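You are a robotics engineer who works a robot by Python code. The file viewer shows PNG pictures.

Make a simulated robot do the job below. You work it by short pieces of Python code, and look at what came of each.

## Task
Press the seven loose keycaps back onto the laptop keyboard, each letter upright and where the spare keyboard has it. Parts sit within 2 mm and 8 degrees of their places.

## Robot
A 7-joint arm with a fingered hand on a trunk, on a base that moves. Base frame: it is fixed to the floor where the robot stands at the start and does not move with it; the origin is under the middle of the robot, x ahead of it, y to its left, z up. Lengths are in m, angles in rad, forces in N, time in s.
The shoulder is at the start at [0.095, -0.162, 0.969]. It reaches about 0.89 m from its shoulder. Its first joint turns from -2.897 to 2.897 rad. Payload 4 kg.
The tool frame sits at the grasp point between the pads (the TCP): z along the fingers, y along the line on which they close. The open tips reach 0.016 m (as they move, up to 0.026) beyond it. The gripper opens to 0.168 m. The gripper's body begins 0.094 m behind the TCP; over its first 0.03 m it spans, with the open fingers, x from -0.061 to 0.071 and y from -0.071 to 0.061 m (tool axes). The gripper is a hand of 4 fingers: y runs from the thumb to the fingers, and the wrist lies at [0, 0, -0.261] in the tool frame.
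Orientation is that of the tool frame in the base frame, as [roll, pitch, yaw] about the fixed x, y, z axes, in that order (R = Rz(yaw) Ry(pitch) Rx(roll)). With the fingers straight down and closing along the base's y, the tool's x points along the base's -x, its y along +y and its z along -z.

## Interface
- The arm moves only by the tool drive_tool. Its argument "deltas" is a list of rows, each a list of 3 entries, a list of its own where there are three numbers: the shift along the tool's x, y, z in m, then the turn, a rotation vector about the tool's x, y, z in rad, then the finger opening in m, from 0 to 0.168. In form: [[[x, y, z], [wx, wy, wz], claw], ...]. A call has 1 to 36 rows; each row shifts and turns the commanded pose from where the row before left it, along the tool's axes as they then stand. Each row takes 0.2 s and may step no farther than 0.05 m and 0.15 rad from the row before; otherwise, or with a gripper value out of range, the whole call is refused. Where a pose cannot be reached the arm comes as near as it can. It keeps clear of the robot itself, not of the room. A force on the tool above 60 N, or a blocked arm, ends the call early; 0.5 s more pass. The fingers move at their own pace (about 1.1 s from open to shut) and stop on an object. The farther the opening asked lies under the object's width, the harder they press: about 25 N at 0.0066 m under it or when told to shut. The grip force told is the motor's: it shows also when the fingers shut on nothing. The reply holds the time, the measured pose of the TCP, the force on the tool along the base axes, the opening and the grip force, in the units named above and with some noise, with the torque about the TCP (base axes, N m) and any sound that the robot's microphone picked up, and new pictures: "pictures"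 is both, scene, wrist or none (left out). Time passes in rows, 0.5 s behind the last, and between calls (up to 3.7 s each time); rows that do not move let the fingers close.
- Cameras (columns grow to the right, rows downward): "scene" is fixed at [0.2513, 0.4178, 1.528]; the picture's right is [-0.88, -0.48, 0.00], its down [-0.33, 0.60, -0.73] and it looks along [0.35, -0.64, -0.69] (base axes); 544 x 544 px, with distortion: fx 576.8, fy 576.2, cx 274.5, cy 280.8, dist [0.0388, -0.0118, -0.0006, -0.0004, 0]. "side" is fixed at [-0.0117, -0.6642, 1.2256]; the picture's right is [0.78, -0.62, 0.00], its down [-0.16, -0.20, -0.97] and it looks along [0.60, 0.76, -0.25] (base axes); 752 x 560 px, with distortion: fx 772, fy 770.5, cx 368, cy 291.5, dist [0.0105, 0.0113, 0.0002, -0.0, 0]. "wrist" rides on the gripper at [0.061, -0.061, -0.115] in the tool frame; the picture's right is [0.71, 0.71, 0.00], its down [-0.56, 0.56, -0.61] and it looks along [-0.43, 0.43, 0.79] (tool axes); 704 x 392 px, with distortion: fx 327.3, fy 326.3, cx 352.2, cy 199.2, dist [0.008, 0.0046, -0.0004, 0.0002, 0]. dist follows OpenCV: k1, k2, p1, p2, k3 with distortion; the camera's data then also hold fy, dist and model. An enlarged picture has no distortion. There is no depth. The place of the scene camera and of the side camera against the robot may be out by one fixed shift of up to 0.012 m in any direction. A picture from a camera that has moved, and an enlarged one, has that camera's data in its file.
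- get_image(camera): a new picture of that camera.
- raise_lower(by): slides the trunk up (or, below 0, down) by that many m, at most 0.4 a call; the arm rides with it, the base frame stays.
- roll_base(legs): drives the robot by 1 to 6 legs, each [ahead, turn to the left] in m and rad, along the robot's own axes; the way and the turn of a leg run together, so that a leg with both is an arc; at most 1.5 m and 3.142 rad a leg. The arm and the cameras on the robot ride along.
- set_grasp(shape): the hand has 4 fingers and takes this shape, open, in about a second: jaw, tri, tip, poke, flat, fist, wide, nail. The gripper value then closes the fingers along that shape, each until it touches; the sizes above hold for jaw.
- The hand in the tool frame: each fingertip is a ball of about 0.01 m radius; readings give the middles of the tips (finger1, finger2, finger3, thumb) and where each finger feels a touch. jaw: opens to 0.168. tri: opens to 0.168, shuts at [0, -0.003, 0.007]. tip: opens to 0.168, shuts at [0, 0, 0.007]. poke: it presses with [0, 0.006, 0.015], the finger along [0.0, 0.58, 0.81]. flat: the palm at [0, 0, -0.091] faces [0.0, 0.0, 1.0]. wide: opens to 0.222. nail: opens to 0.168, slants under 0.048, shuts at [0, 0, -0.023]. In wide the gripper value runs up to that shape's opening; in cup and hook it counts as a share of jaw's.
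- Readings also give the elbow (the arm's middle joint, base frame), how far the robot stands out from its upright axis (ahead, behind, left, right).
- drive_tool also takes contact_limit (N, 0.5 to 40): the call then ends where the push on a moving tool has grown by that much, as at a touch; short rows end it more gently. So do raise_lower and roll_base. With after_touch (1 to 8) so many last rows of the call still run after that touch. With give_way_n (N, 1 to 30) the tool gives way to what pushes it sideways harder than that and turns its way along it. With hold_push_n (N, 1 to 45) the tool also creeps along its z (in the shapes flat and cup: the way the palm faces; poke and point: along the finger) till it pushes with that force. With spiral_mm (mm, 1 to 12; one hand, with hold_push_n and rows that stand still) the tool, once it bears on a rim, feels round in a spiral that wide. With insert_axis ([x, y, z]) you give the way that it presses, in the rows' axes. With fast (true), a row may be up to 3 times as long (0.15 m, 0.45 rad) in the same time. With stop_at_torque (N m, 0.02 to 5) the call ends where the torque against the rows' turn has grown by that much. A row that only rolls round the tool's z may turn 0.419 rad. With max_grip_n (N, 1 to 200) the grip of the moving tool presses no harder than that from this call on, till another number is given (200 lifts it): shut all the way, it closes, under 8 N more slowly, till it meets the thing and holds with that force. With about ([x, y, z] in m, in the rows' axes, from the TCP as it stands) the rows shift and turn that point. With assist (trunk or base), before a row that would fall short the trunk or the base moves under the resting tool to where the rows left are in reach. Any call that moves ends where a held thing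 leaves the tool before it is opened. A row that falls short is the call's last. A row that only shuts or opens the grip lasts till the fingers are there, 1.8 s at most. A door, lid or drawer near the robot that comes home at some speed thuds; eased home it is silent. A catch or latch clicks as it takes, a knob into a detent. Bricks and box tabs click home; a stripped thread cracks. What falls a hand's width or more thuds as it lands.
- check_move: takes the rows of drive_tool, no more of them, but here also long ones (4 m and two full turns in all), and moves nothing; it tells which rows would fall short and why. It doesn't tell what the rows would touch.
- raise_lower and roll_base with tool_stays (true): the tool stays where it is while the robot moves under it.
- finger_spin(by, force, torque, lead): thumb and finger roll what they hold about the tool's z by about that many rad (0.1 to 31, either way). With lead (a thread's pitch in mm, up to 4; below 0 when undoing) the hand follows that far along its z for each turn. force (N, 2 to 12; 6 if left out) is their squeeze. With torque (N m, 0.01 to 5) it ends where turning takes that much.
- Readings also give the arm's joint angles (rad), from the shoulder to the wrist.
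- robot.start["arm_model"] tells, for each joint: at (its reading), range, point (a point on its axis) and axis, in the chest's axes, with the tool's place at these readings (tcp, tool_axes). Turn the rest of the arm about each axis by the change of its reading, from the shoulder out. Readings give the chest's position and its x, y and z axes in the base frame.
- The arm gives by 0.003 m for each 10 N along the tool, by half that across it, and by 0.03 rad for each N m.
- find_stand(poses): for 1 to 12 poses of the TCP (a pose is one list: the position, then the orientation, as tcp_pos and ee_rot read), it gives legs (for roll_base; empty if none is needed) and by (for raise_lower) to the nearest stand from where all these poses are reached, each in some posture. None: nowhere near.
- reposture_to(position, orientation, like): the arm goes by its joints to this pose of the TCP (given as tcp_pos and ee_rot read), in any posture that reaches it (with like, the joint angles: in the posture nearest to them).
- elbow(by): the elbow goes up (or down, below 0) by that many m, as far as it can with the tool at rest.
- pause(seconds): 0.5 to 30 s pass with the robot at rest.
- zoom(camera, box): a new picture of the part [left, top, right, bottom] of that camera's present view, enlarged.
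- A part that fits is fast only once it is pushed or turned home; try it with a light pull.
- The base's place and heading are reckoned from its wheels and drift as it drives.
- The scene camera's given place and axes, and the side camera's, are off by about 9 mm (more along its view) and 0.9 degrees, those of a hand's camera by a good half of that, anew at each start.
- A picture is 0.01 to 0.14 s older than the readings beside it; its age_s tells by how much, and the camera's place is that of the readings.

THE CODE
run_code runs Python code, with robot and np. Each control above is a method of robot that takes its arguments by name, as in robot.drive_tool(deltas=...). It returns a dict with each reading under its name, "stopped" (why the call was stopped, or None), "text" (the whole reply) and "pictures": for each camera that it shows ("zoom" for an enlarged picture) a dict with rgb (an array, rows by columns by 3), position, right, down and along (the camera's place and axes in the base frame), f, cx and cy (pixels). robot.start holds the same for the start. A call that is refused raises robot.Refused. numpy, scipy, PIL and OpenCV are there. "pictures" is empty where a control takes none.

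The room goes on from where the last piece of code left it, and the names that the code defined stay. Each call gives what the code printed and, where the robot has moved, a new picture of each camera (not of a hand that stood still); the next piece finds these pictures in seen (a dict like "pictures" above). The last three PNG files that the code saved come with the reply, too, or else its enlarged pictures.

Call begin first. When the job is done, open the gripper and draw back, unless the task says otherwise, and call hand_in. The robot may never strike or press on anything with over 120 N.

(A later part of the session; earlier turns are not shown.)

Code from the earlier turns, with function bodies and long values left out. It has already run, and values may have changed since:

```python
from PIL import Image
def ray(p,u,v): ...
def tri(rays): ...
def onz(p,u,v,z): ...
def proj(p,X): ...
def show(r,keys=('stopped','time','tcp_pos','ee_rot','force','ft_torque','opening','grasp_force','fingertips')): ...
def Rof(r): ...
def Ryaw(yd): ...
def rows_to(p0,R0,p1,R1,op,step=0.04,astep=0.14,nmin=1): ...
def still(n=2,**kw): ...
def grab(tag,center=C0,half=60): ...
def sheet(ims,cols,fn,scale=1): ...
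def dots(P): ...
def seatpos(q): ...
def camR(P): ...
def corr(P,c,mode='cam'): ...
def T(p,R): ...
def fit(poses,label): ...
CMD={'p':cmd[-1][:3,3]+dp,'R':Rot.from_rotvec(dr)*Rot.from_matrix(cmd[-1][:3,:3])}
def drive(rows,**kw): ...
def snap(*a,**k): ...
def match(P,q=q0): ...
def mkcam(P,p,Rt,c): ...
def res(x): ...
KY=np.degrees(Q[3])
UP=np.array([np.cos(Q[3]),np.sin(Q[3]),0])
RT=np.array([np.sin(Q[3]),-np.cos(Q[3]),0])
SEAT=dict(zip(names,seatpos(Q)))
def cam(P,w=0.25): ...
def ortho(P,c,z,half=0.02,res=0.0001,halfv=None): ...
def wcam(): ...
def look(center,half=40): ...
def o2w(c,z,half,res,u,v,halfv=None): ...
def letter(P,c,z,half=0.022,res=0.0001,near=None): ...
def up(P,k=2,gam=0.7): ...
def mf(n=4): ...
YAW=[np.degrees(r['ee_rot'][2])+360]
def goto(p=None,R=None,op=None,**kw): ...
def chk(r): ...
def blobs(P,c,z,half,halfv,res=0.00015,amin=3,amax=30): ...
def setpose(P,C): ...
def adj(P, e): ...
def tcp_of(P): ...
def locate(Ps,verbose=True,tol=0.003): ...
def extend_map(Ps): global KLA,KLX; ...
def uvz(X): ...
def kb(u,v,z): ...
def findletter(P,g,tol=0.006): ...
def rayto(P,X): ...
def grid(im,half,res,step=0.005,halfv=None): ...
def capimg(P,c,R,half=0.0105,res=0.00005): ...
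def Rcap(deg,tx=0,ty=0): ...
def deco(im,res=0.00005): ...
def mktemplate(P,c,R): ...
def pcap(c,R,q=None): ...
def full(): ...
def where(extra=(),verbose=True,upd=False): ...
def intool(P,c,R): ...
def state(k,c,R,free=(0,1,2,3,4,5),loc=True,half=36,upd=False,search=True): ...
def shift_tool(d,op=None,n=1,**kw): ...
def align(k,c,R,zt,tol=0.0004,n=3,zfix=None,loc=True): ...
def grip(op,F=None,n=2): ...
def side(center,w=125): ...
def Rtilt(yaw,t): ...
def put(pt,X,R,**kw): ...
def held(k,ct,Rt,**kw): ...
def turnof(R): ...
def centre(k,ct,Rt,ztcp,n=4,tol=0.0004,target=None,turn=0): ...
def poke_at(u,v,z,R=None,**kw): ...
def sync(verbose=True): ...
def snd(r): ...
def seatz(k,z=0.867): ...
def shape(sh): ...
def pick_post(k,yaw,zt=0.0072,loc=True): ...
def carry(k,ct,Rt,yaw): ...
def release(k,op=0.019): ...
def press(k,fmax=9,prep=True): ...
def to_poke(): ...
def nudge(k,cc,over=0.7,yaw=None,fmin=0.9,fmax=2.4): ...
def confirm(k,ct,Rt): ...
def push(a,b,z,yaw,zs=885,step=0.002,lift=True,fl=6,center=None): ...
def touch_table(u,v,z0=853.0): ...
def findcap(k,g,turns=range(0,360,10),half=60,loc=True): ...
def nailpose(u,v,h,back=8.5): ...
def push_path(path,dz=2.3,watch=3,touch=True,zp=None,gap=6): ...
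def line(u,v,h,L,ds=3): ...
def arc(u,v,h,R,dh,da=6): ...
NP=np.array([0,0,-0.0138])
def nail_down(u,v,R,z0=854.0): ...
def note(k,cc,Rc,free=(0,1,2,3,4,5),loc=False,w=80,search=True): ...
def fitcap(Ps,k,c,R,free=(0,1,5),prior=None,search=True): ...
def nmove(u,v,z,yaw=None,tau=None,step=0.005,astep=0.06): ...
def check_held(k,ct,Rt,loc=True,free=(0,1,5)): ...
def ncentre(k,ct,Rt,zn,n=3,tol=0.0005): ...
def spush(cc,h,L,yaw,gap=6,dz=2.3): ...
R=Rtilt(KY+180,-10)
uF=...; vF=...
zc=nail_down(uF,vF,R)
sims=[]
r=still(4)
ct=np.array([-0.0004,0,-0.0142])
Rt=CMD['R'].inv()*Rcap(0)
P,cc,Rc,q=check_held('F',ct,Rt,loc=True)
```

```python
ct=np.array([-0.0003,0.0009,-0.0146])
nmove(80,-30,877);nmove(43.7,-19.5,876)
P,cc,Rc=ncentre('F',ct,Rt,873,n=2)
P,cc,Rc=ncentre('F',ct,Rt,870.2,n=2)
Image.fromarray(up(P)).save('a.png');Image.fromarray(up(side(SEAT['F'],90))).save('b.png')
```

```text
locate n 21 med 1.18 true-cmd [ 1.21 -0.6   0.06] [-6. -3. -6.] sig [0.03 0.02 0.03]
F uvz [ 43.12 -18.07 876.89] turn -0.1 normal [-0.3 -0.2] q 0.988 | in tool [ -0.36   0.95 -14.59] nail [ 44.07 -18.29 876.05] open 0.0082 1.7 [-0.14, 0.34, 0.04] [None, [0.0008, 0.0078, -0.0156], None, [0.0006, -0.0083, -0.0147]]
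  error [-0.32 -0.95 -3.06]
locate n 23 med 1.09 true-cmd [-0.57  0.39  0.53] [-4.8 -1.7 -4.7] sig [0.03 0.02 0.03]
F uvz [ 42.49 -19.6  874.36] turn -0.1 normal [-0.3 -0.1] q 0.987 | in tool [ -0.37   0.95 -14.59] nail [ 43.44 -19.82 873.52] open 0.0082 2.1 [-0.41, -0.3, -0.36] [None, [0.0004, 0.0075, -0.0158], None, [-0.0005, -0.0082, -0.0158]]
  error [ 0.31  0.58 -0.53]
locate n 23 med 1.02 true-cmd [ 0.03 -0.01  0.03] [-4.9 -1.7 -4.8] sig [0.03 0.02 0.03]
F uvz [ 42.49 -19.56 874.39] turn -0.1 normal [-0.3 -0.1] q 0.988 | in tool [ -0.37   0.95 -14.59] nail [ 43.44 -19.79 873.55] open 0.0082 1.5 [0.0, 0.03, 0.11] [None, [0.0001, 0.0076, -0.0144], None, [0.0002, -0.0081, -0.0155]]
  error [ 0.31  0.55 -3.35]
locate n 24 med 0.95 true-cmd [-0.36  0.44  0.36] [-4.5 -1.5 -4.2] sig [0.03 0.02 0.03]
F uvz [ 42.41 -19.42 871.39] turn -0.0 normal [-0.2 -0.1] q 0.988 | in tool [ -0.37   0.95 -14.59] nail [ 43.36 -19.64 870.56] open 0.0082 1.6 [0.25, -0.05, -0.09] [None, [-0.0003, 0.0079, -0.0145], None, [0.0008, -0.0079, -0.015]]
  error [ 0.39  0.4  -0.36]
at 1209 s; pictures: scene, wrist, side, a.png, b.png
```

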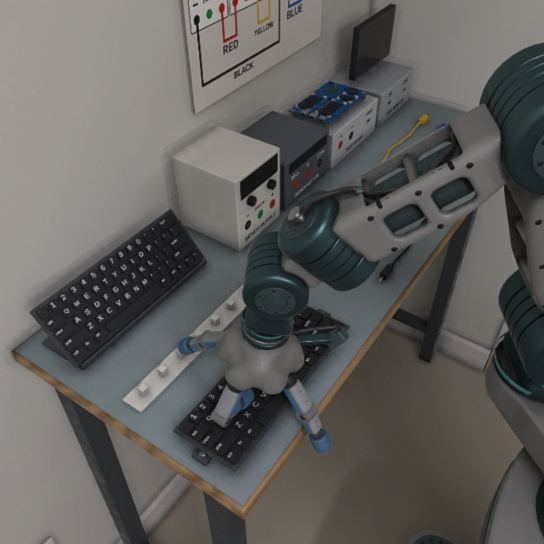

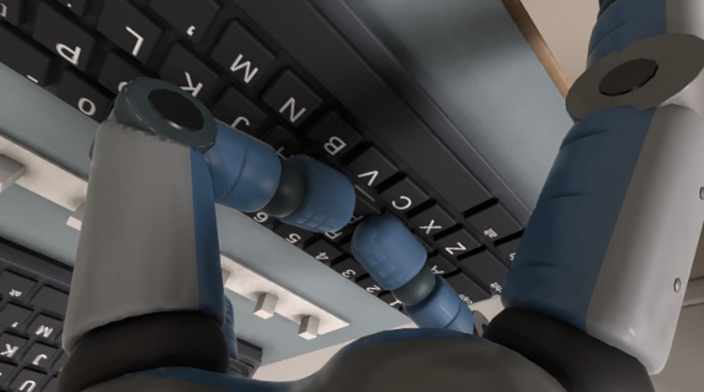

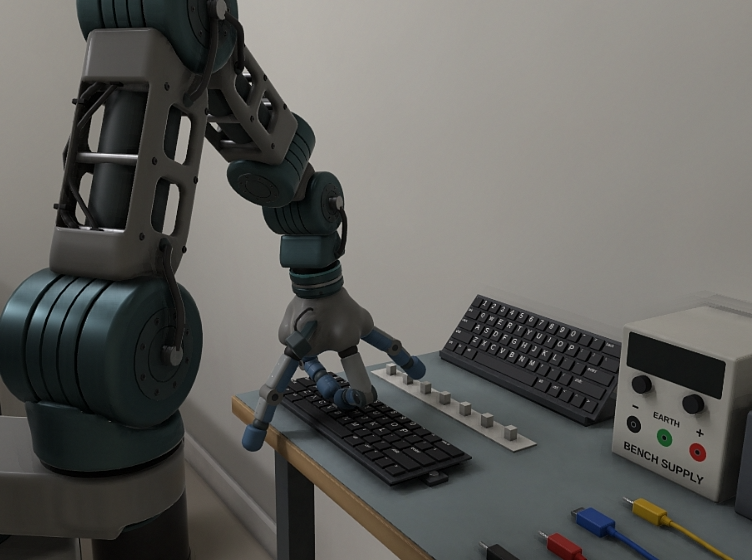

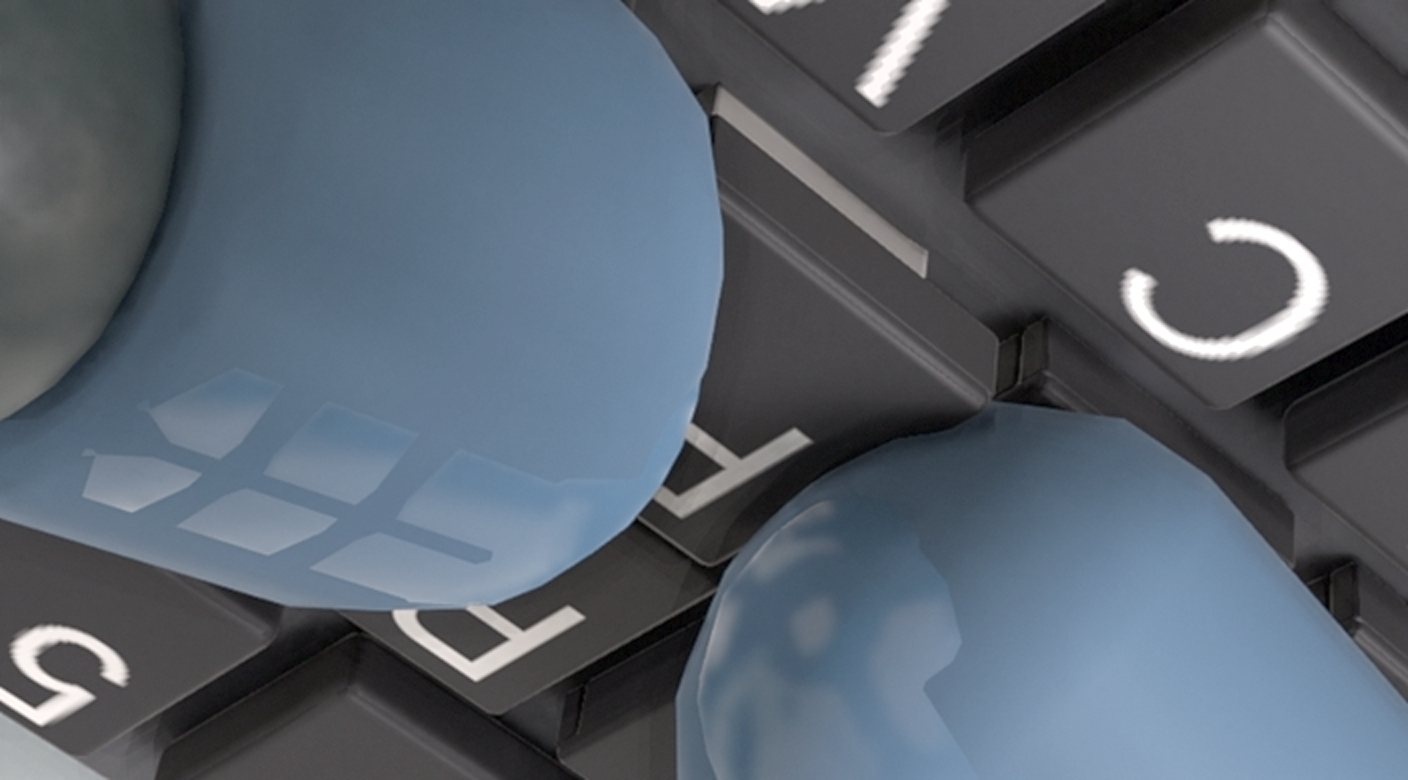

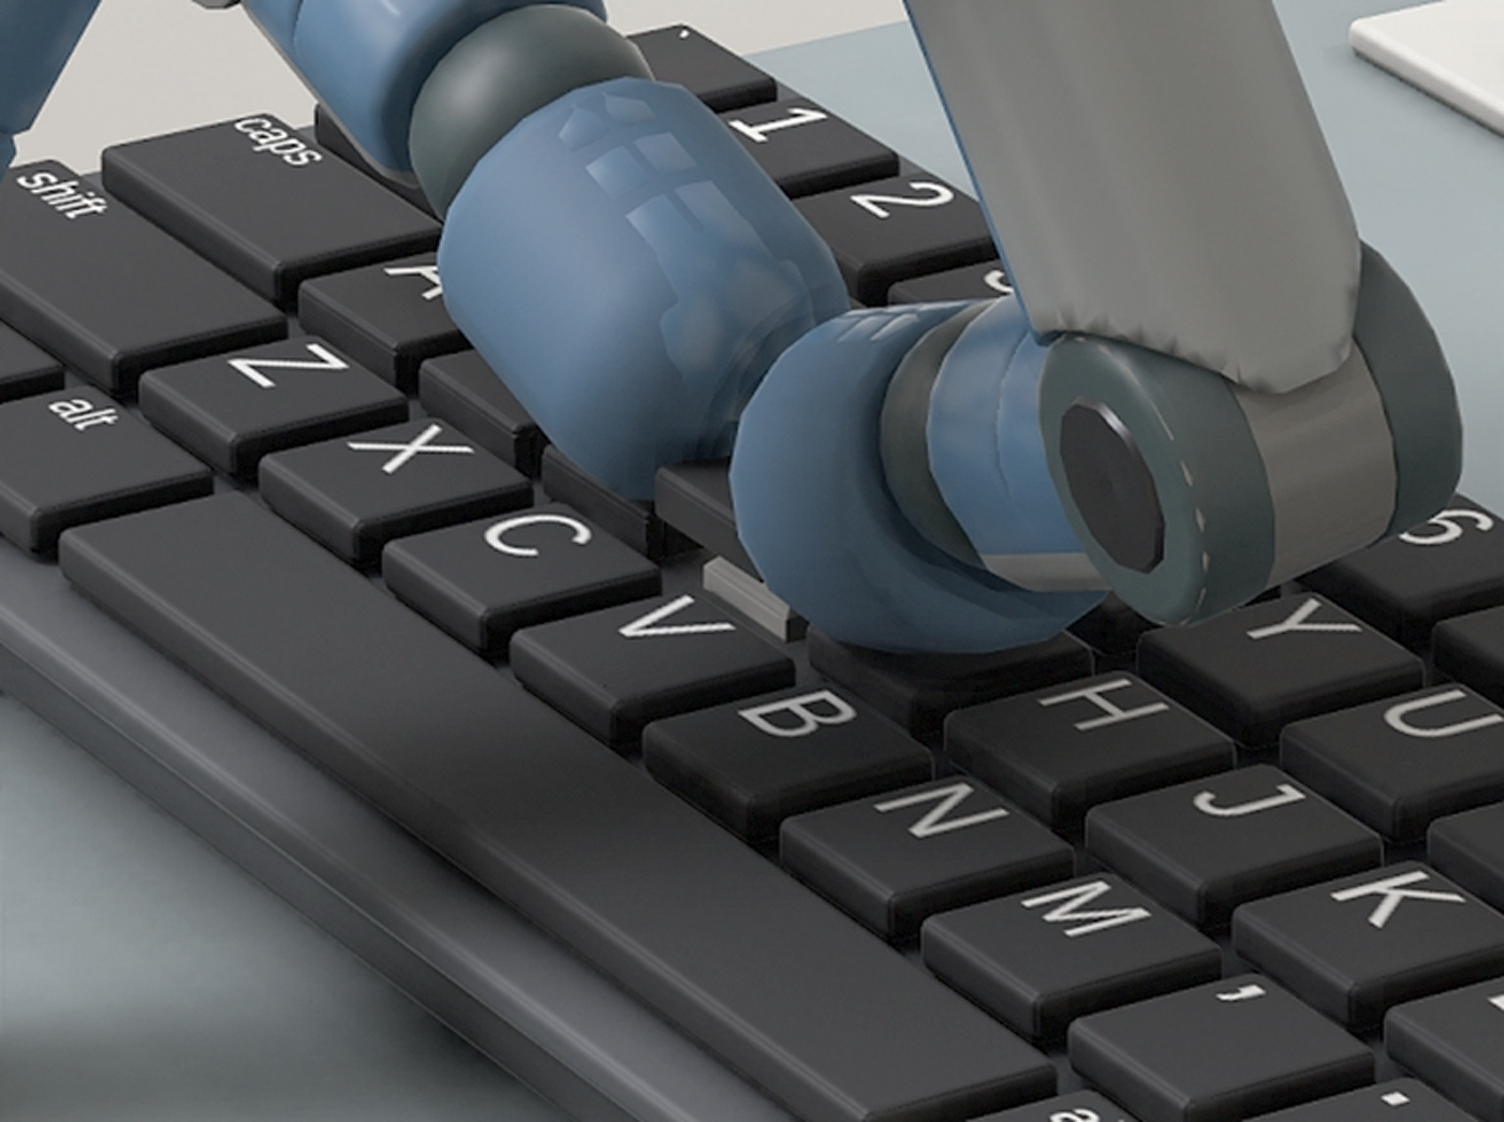

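```python
P,cc,Rc=ncentre('F',ct,Rt,868.8,n=3)
r=still(4);print(r['mean force'],r.get('touch'))
d=SEAT['F']-cc;print('off',round(d@RT*1e3,2),round(d@UP*1e3,2))
assert np.hypot(d[0],d[1])<0.0009
r=grip(0.014);print(snd(r))
s1=side(SEAT['F'],70)['rgb']
goto(CMD['p']+[0,0,0.006],step=0.0015);grip(0.026)
P,cc,Rc,ct_,Rt_,q=state('F',seatz('F')+[0,0,0.0005],Rcap(0),upd=True)
P,cc,Rc,ct_,Rt_,q=state('F',seatz('F')+[0,0,0.0005],Rcap(0),free=(0,1,3,4,5),upd=True)
Image.fromarray(up(P)).save('a.png');Image.fromarray(up(side(SEAT['F'],70))).save('b.png')
```

```text
locate n 25 med 0.99 true-cmd [ 0.02 -0.    0.04] [-4.3 -1.4 -4. ] sig [0.03 0.02 0.03]
F uvz [ 42.41 -19.4  871.44] turn -0.0 normal [-0.2 -0.1] q 0.988 | in tool [ -0.36   0.95 -14.59] nail [ 43.37 -19.62 870.6 ] open 0.0082 1.5 [-0.09, -0.24, -0.12] [None, [-0.0001, 0.0079, -0.0149], None, [-0.0002, -0.0084, -0.0152]]
  error [ 0.39  0.38 -1.8 ]
locate n 20 med 0.98 true-cmd [ 0.18 -0.37 -0.52] [-5.1 -2.3 -5.1] sig [0.03 0.02 0.03]
F uvz [ 43.13 -18.82 869.11] turn -0.1 normal [-0.3 -0.2] q 0.987 | in tool [ -0.36   0.96 -14.59] nail [ 44.09 -19.04 868.28] open 0.0082 2.2 [0.05, 0.2, -0.23] [None, [0.0003, 0.0077, -0.0151], None, [-0.0002, -0.0085, -0.0154]]
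  error [-0.33 -0.2   0.52]
locate n 21 med 1.09 true-cmd [ 0.22 -0.33 -0.49] [-4.9 -2.3 -4.9] sig [0.03 0.02 0.03]
F uvz [ 43.11 -18.77 869.14] turn -0.1 normal [-0.3 -0.2] q 0.987 | in tool [ -0.36   0.96 -14.59] nail [ 44.07 -18.98 868.31] open 0.0082 2.0 [0.21, 0.01, -0.01] [None, [-0.0002, 0.0088, -0.0147], None, [0.0001, -0.0078, -0.0148]]
  error [-0.31 -0.25  0.49]
[0.02, -0.08, -0.12] [None, [0.0004, 0.0079, -0.0151], None, [-0.0007, -0.0081, -0.0144]]
off -0.31 -0.25
op 0.014 -> 0.0146 gf 0.0 F [-0.05, 0.11, 0.65] tips [0.0, 0.0166, -0.023] [-0.0009, -0.0166, -0.0242] idle [0.124, 0.0001, -0.0134] touch None
[]
op 0.026 -> 0.0265 gf 0.0 F [-0.31, -0.08, 0.32] tips [0.0001, 0.0224, -0.0232] [-0.0005, -0.0232, -0.0242] idle [0.124, 0.0001, -0.0134] touch None
F uvz [ 43.04 -19.28 867.09] turn 0.2 normal [-0.1  0. ] q 0.999 | in tool [ 1.07  0.3  -6.45] tcp [ 43.37 -17.09 860.93]
F uvz [ 43.29 -19.6  867.5 ] turn 0.3 normal [-0.2  0.2] q 0.999 | in tool [ 1.32  0.04 -6.91] tcp [ 43.37 -17.09 860.93]
at 1217 s; pictures: scene, wrist, side, a.png, b.png
```

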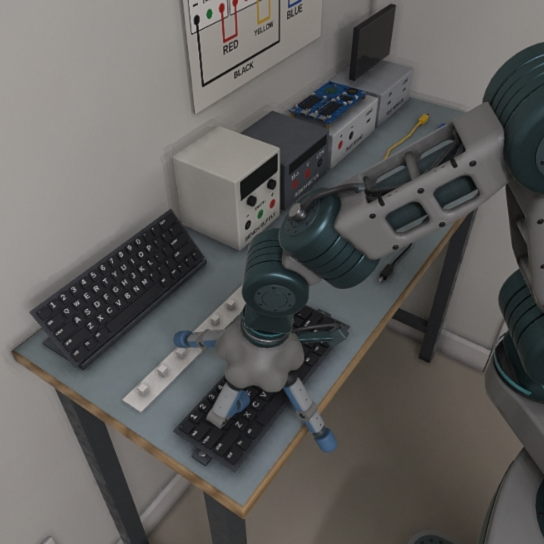

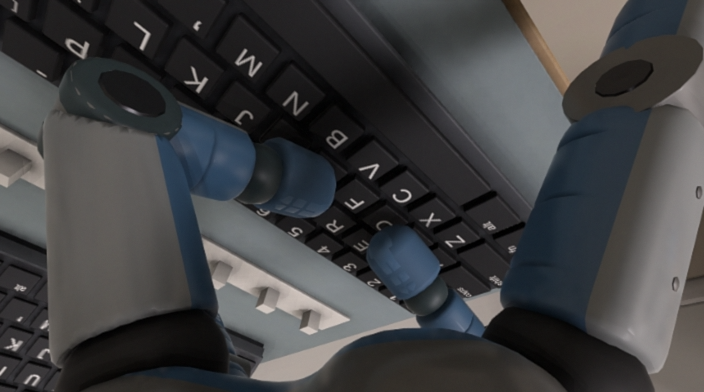

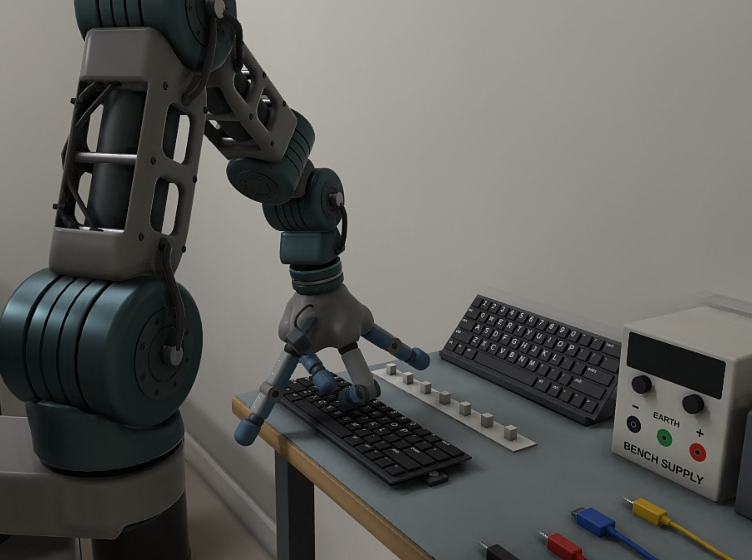

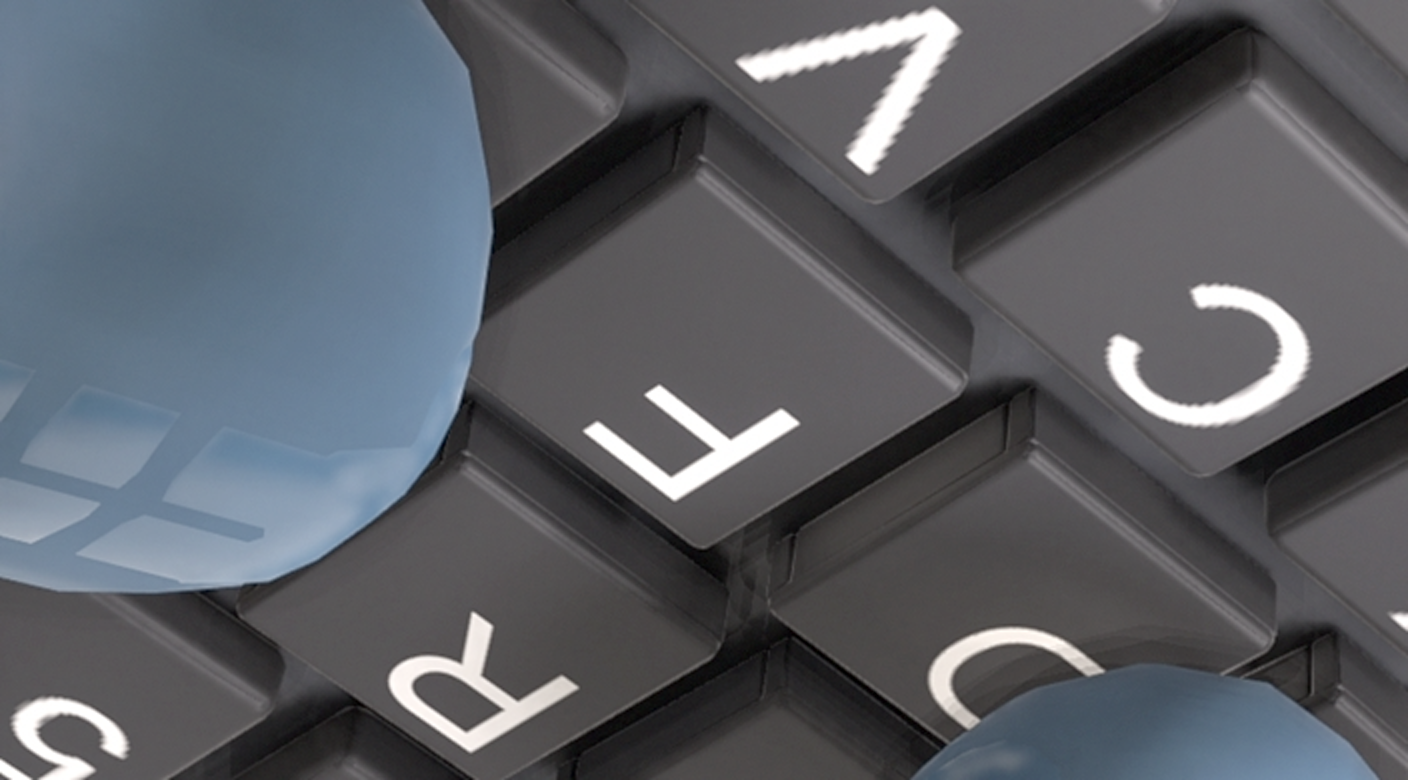

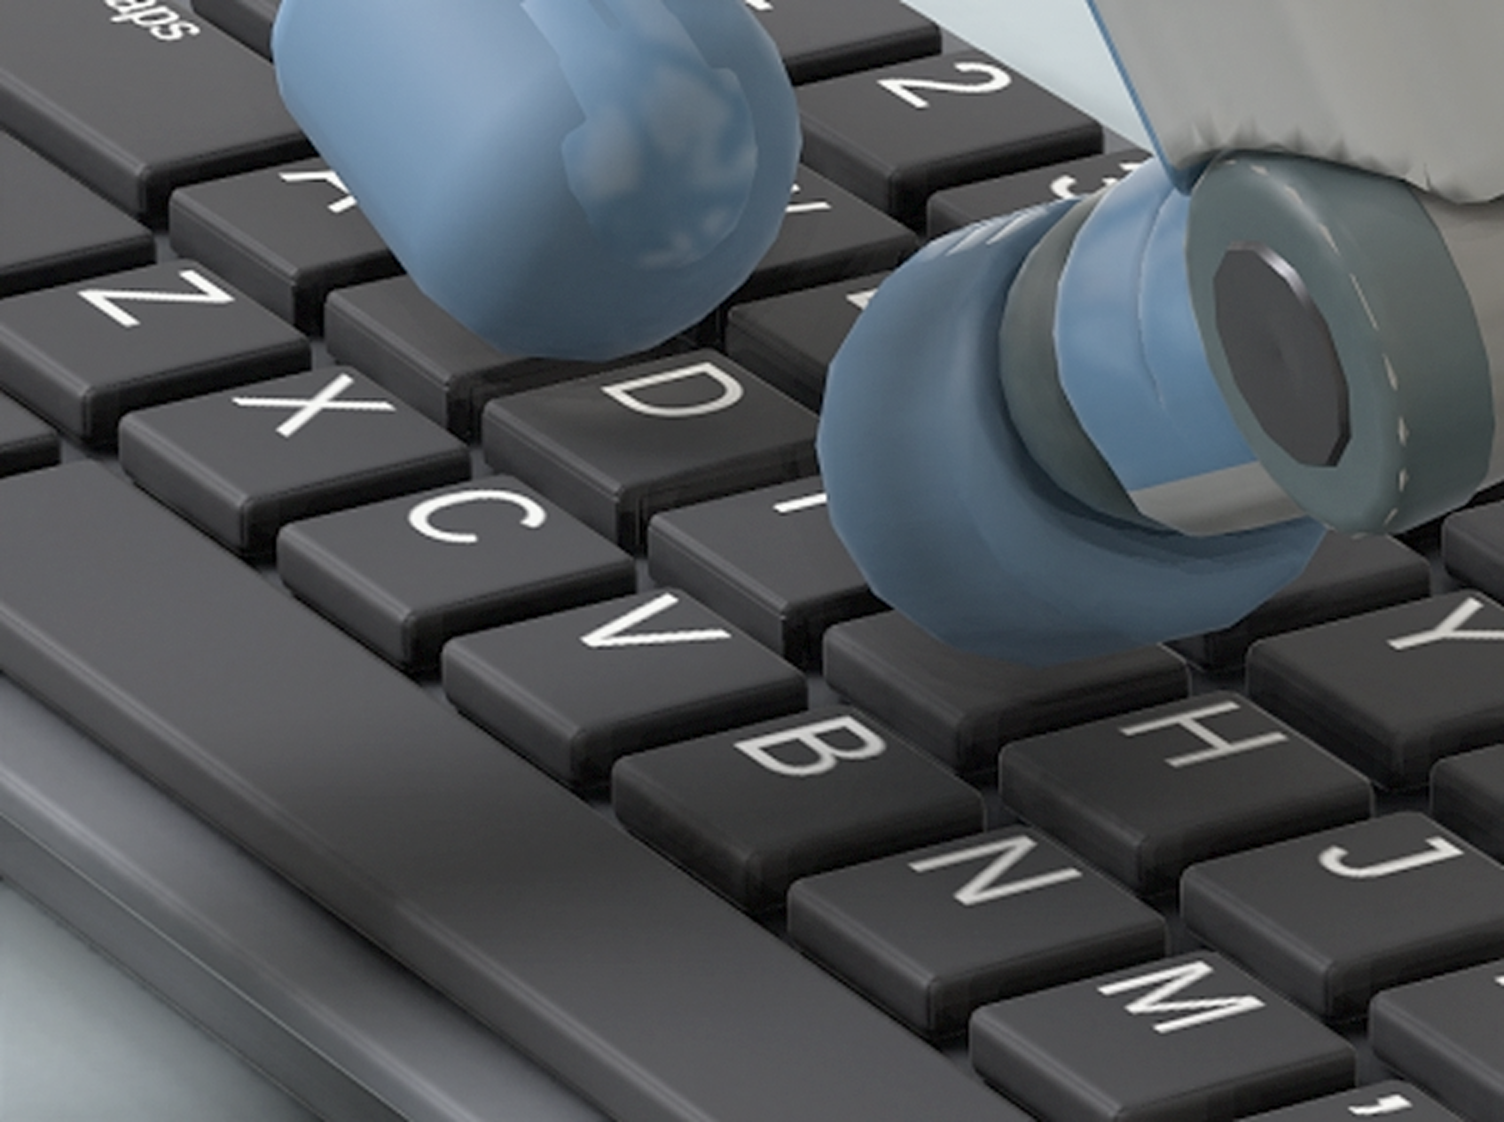

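```python
goto(CMD['p']+[0,0,0.090],step=0.015)
y=KY+180;goto(kb(42.8,-19,975),Ryaw(y));YAW[0]=y
shape('poke');robot.pause(seconds=1)
out=press('F',prep=False)
```

```text
nail at [ 42.2 -19.2 869.4]
868.0 [-0.11 -0.24 -0.07] None []
867.2 [ 0.17 -0.73  1.63] [0.0028, 0.0002, 0.0179] ['heard: snap']
866.4 [ 0.14 -0.34  3.4 ] [0.0015, -0.0009, 0.0179] []
865.6 [-0.28 -0.57  4.91] [0.0017, -0.0008, 0.0172] []
F uvz [ 42.61 -18.99 867.  ] turn 0.3 normal [ 0.2 -0.2] q 0.998 | in tool [-0.05  1.36 65.73] tcp [ 43.81 -19.38 932.73]
seat [ 42.8  -19.02 865.43] ['heard: snap']
at 1237 s; pictures: scene, wrist, side, b.png
```

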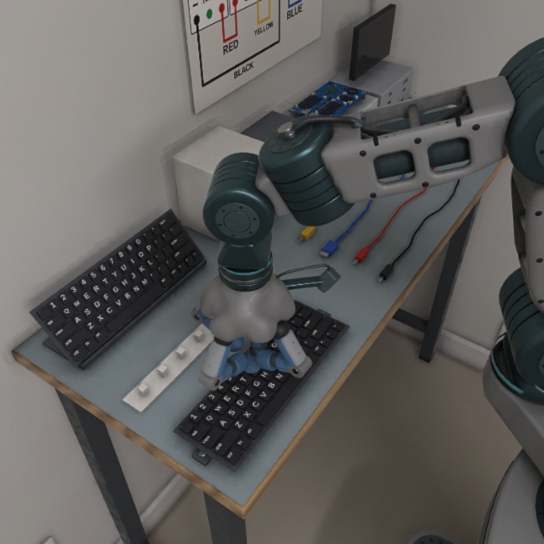

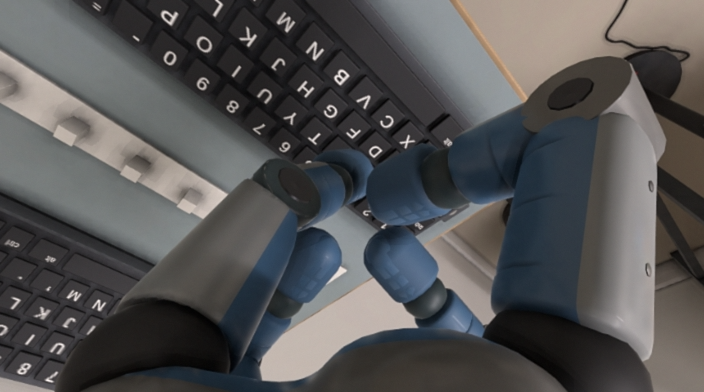

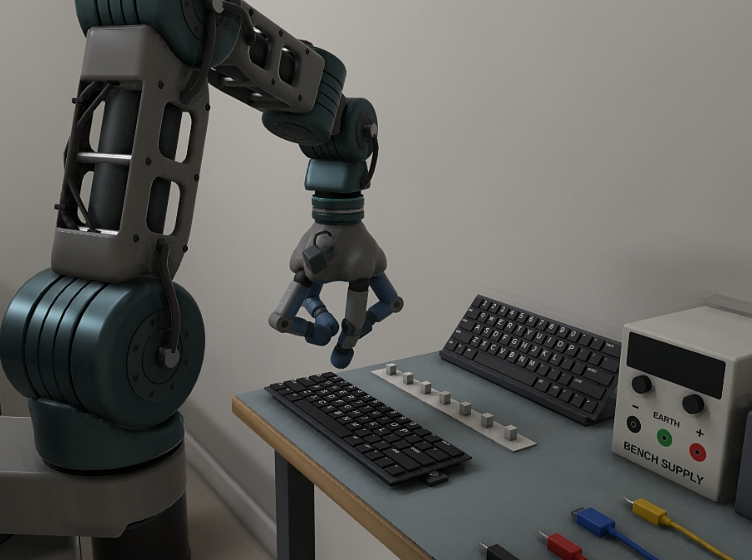

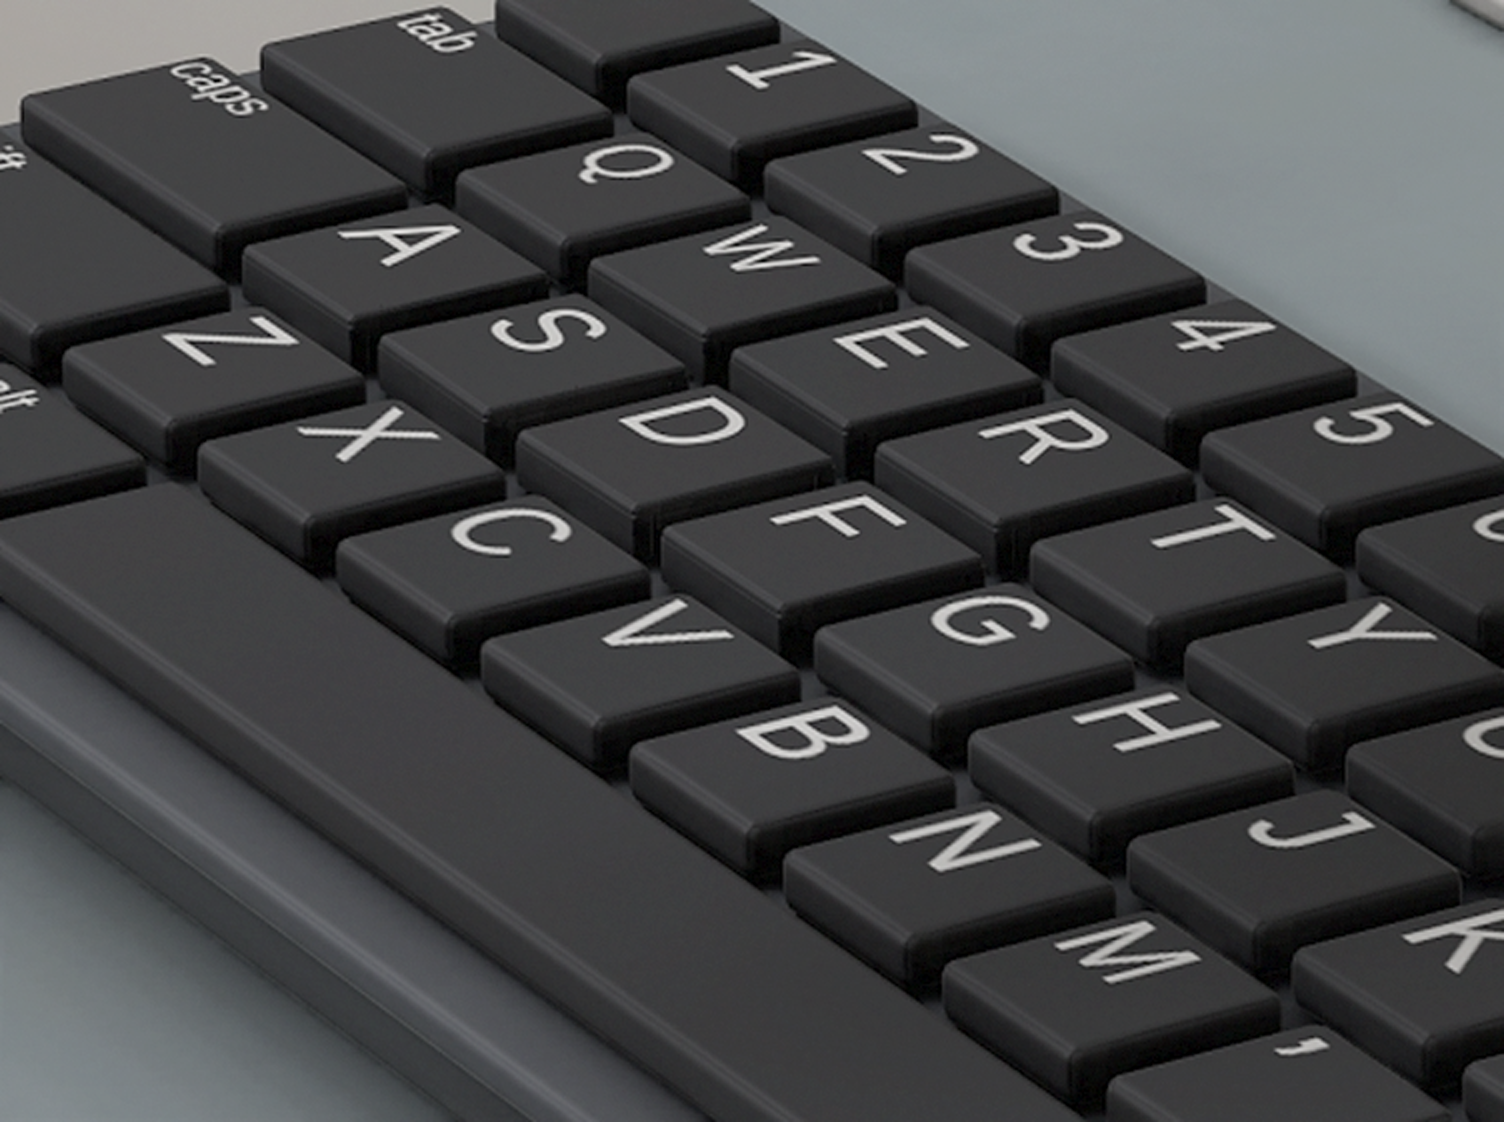

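```python
goto(kb(20,-10,965),R=KY+90)
r=shape('jaw');print(r['opening'],r['stopped']);still(3)
for k in 'WERASDF':
    P,cc,Rc,ct_,Rt_,q=state(k,seatz(k),Rcap(0),free=(0,1,3,4,5),upd=True)
    d=cc-SEAT[k];print('   ',k,'off mm',round(d@RT*1e3,2),round(d@UP*1e3,2))
Pk=look(kb(14,-12,867),75)
img=capimg(Pk,kb(14,-12,867),Rcap(0),0.055,0.0001)
Image.fromarray((255*(np.clip(img,0,255)/255.)**0.7).astype(np.uint8)).save('a.png')
z=robot.zoom(camera='side',box=[440,280,630,422])['pictures']['zoom'];Image.fromarray(up(z)).save('b.png')
Image.fromarray(up(side(kb(14,-10,867),90))).save('c.png')
```

```text
0.1663 None
W uvz [ -0.01  -0.04 867.  ] turn 1.0 normal [-0.3 -0.2] q 0.999 | in tool [20.91  9.62 97.43] tcp [ 20.73  -9.88 964.45]
    W off mm -0.01 -0.04
E uvz [ 18.89   0.04 867.  ] turn -0.5 normal [0.1 0.3] q 0.999 | in tool [ 2.    9.74 97.51] tcp [ 20.76  -9.87 964.49]
    E off mm -0.13 0.04
R uvz [ 38.11   0.06 867.  ] turn 0.4 normal [-0.3 -0.3] q 0.999 | in tool [-17.23   9.8   97.55] tcp [ 20.79  -9.85 964.52]
    R off mm 0.07 0.06
A uvz [-14.17 -19.02 867.  ] turn 1.1 normal [ 0.  -0.4] q 0.996 | in tool [35.   -9.36 97.59] tcp [ 20.83  -9.98 964.62]
    A off mm 0.1 -0.0
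S uvz [  4.75 -18.98 867.  ] turn -1.6 normal [-0.   0.3] q 0.999 | in tool [16.07 -9.29 97.57] tcp [ 20.8   -9.96 964.6 ]
    S off mm -0.0 0.04
D uvz [ 23.62 -18.99 867.  ] turn 0.4 normal [0.3 0.4] q 0.999 | in tool [-2.79 -9.27 97.58] tcp [ 20.81  -9.91 964.6 ]
    D off mm -0.16 0.03
F uvz [ 42.74 -18.84 867.  ] turn 0.2 normal [-0.8  0.3] q 0.999 | in tool [-21.93  -9.06  97.63] tcp [ 20.82  -9.96 964.64]
    F off mm -0.06 0.18
at 1242 s; pictures: scene, wrist, side, a.png, b.png, c.png
```

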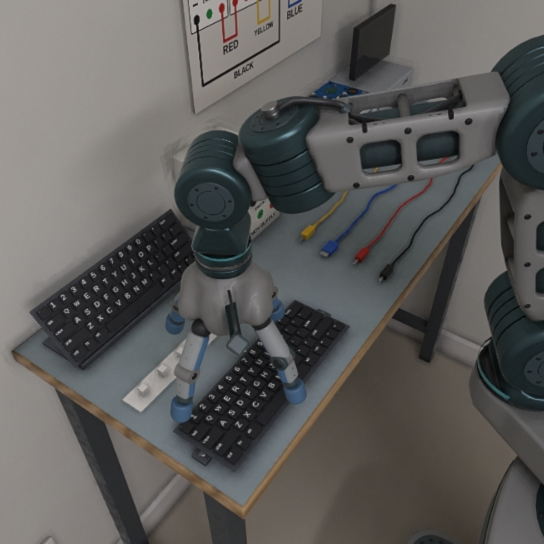

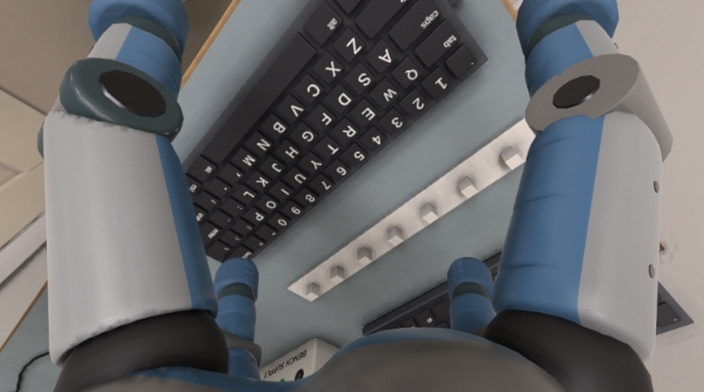

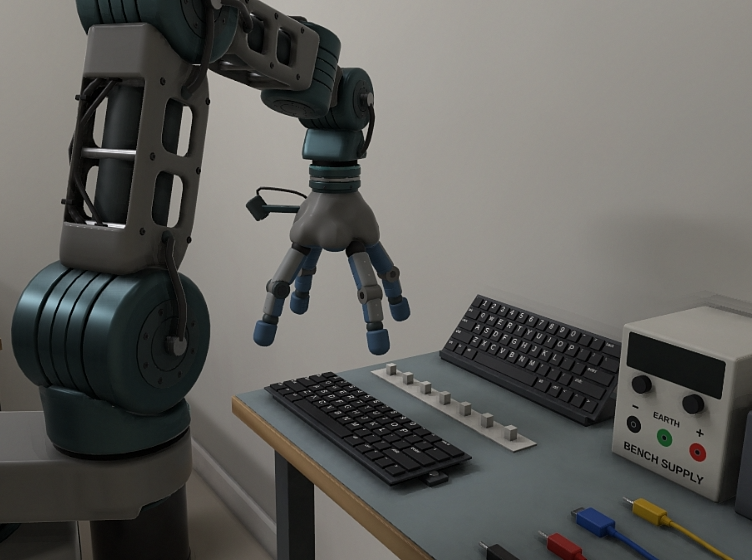

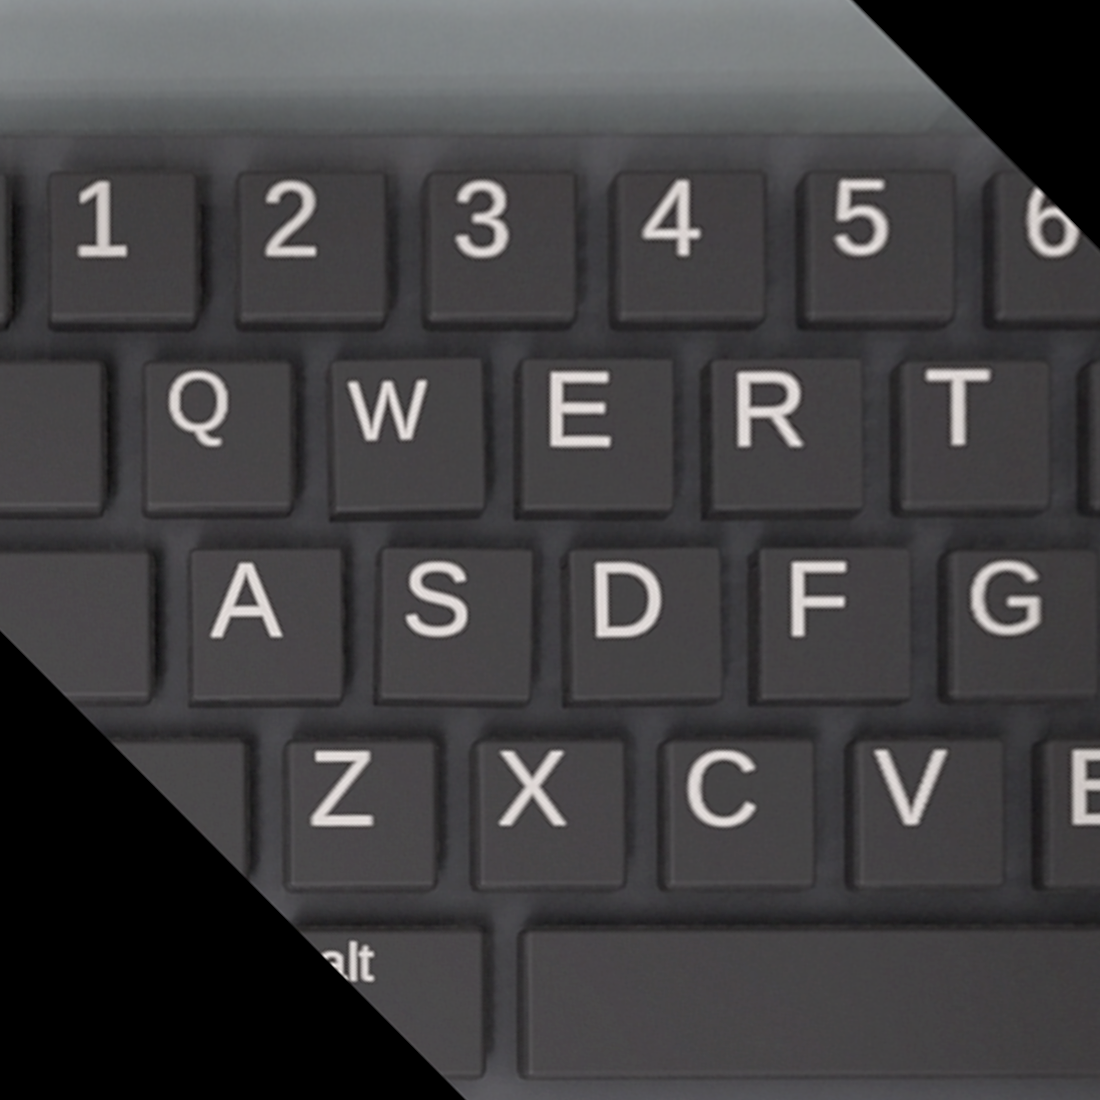

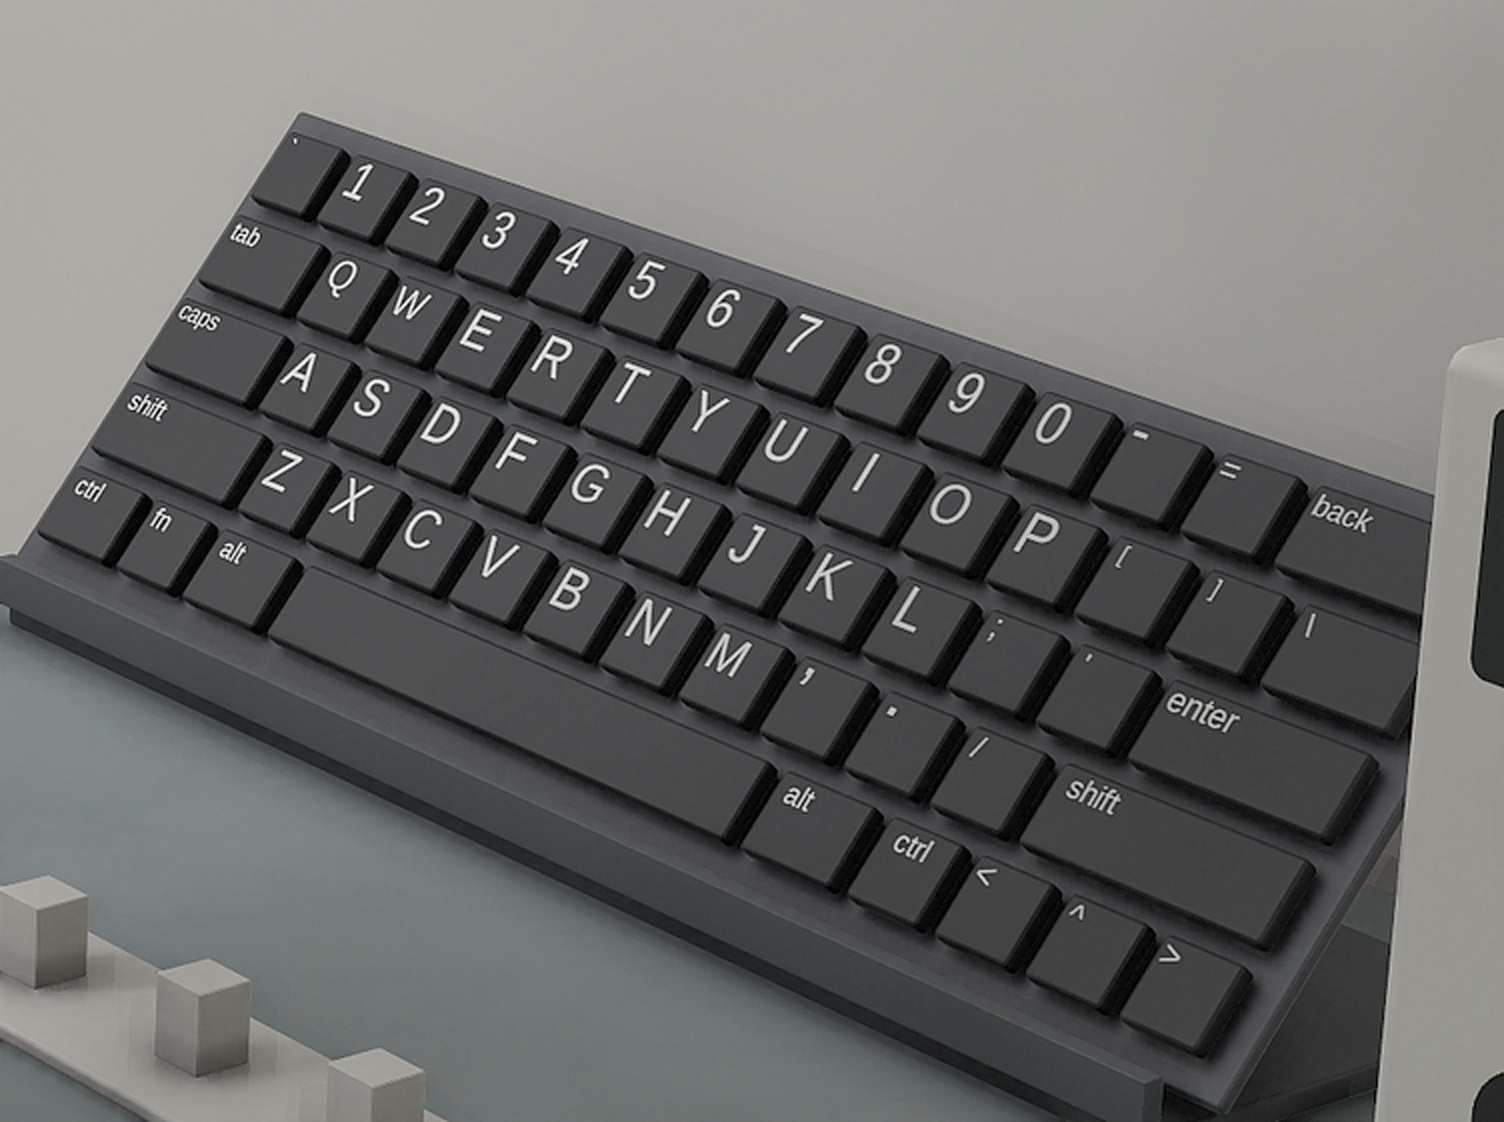

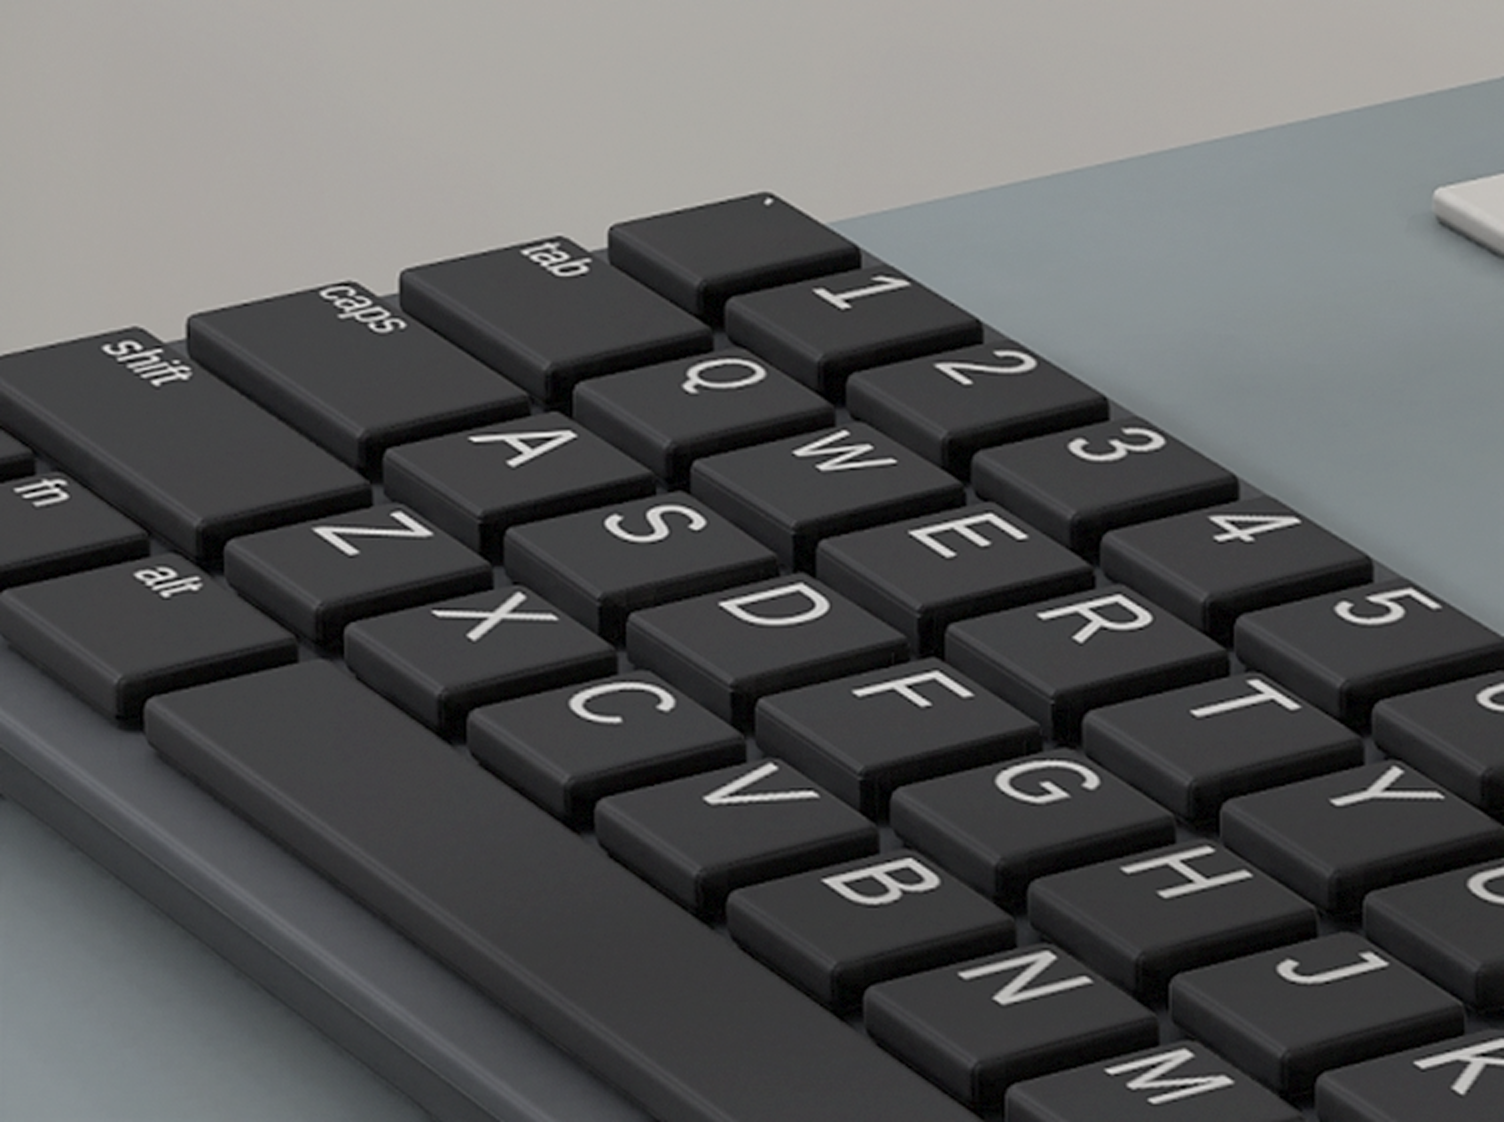

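```python
goto(kb(20,-40,1070),step=0.02);r=robot.pause(seconds=2);print(r['opening'],r.get('touch'),r['stopped'])
a=robot.get_image(camera='scene')['pictures']['scene']['rgb'];b=robot.get_image(camera='side')['pictures']['side']['rgb']
S=robot.start['pictures']
Image.fromarray(np.hstack([S['scene']['rgb'],a])).resize((1632,816)).save('a.png')
if 'side' in S: Image.fromarray(np.hstack([S['side']['rgb'],b])).save('b.png')
Image.fromarray(up(side(kb(14,-10,867),110))).save('c.png')
```

```text
0.1678 None None
at 1245 s; pictures: scene, wrist, side, a.png, b.png, c.png
```

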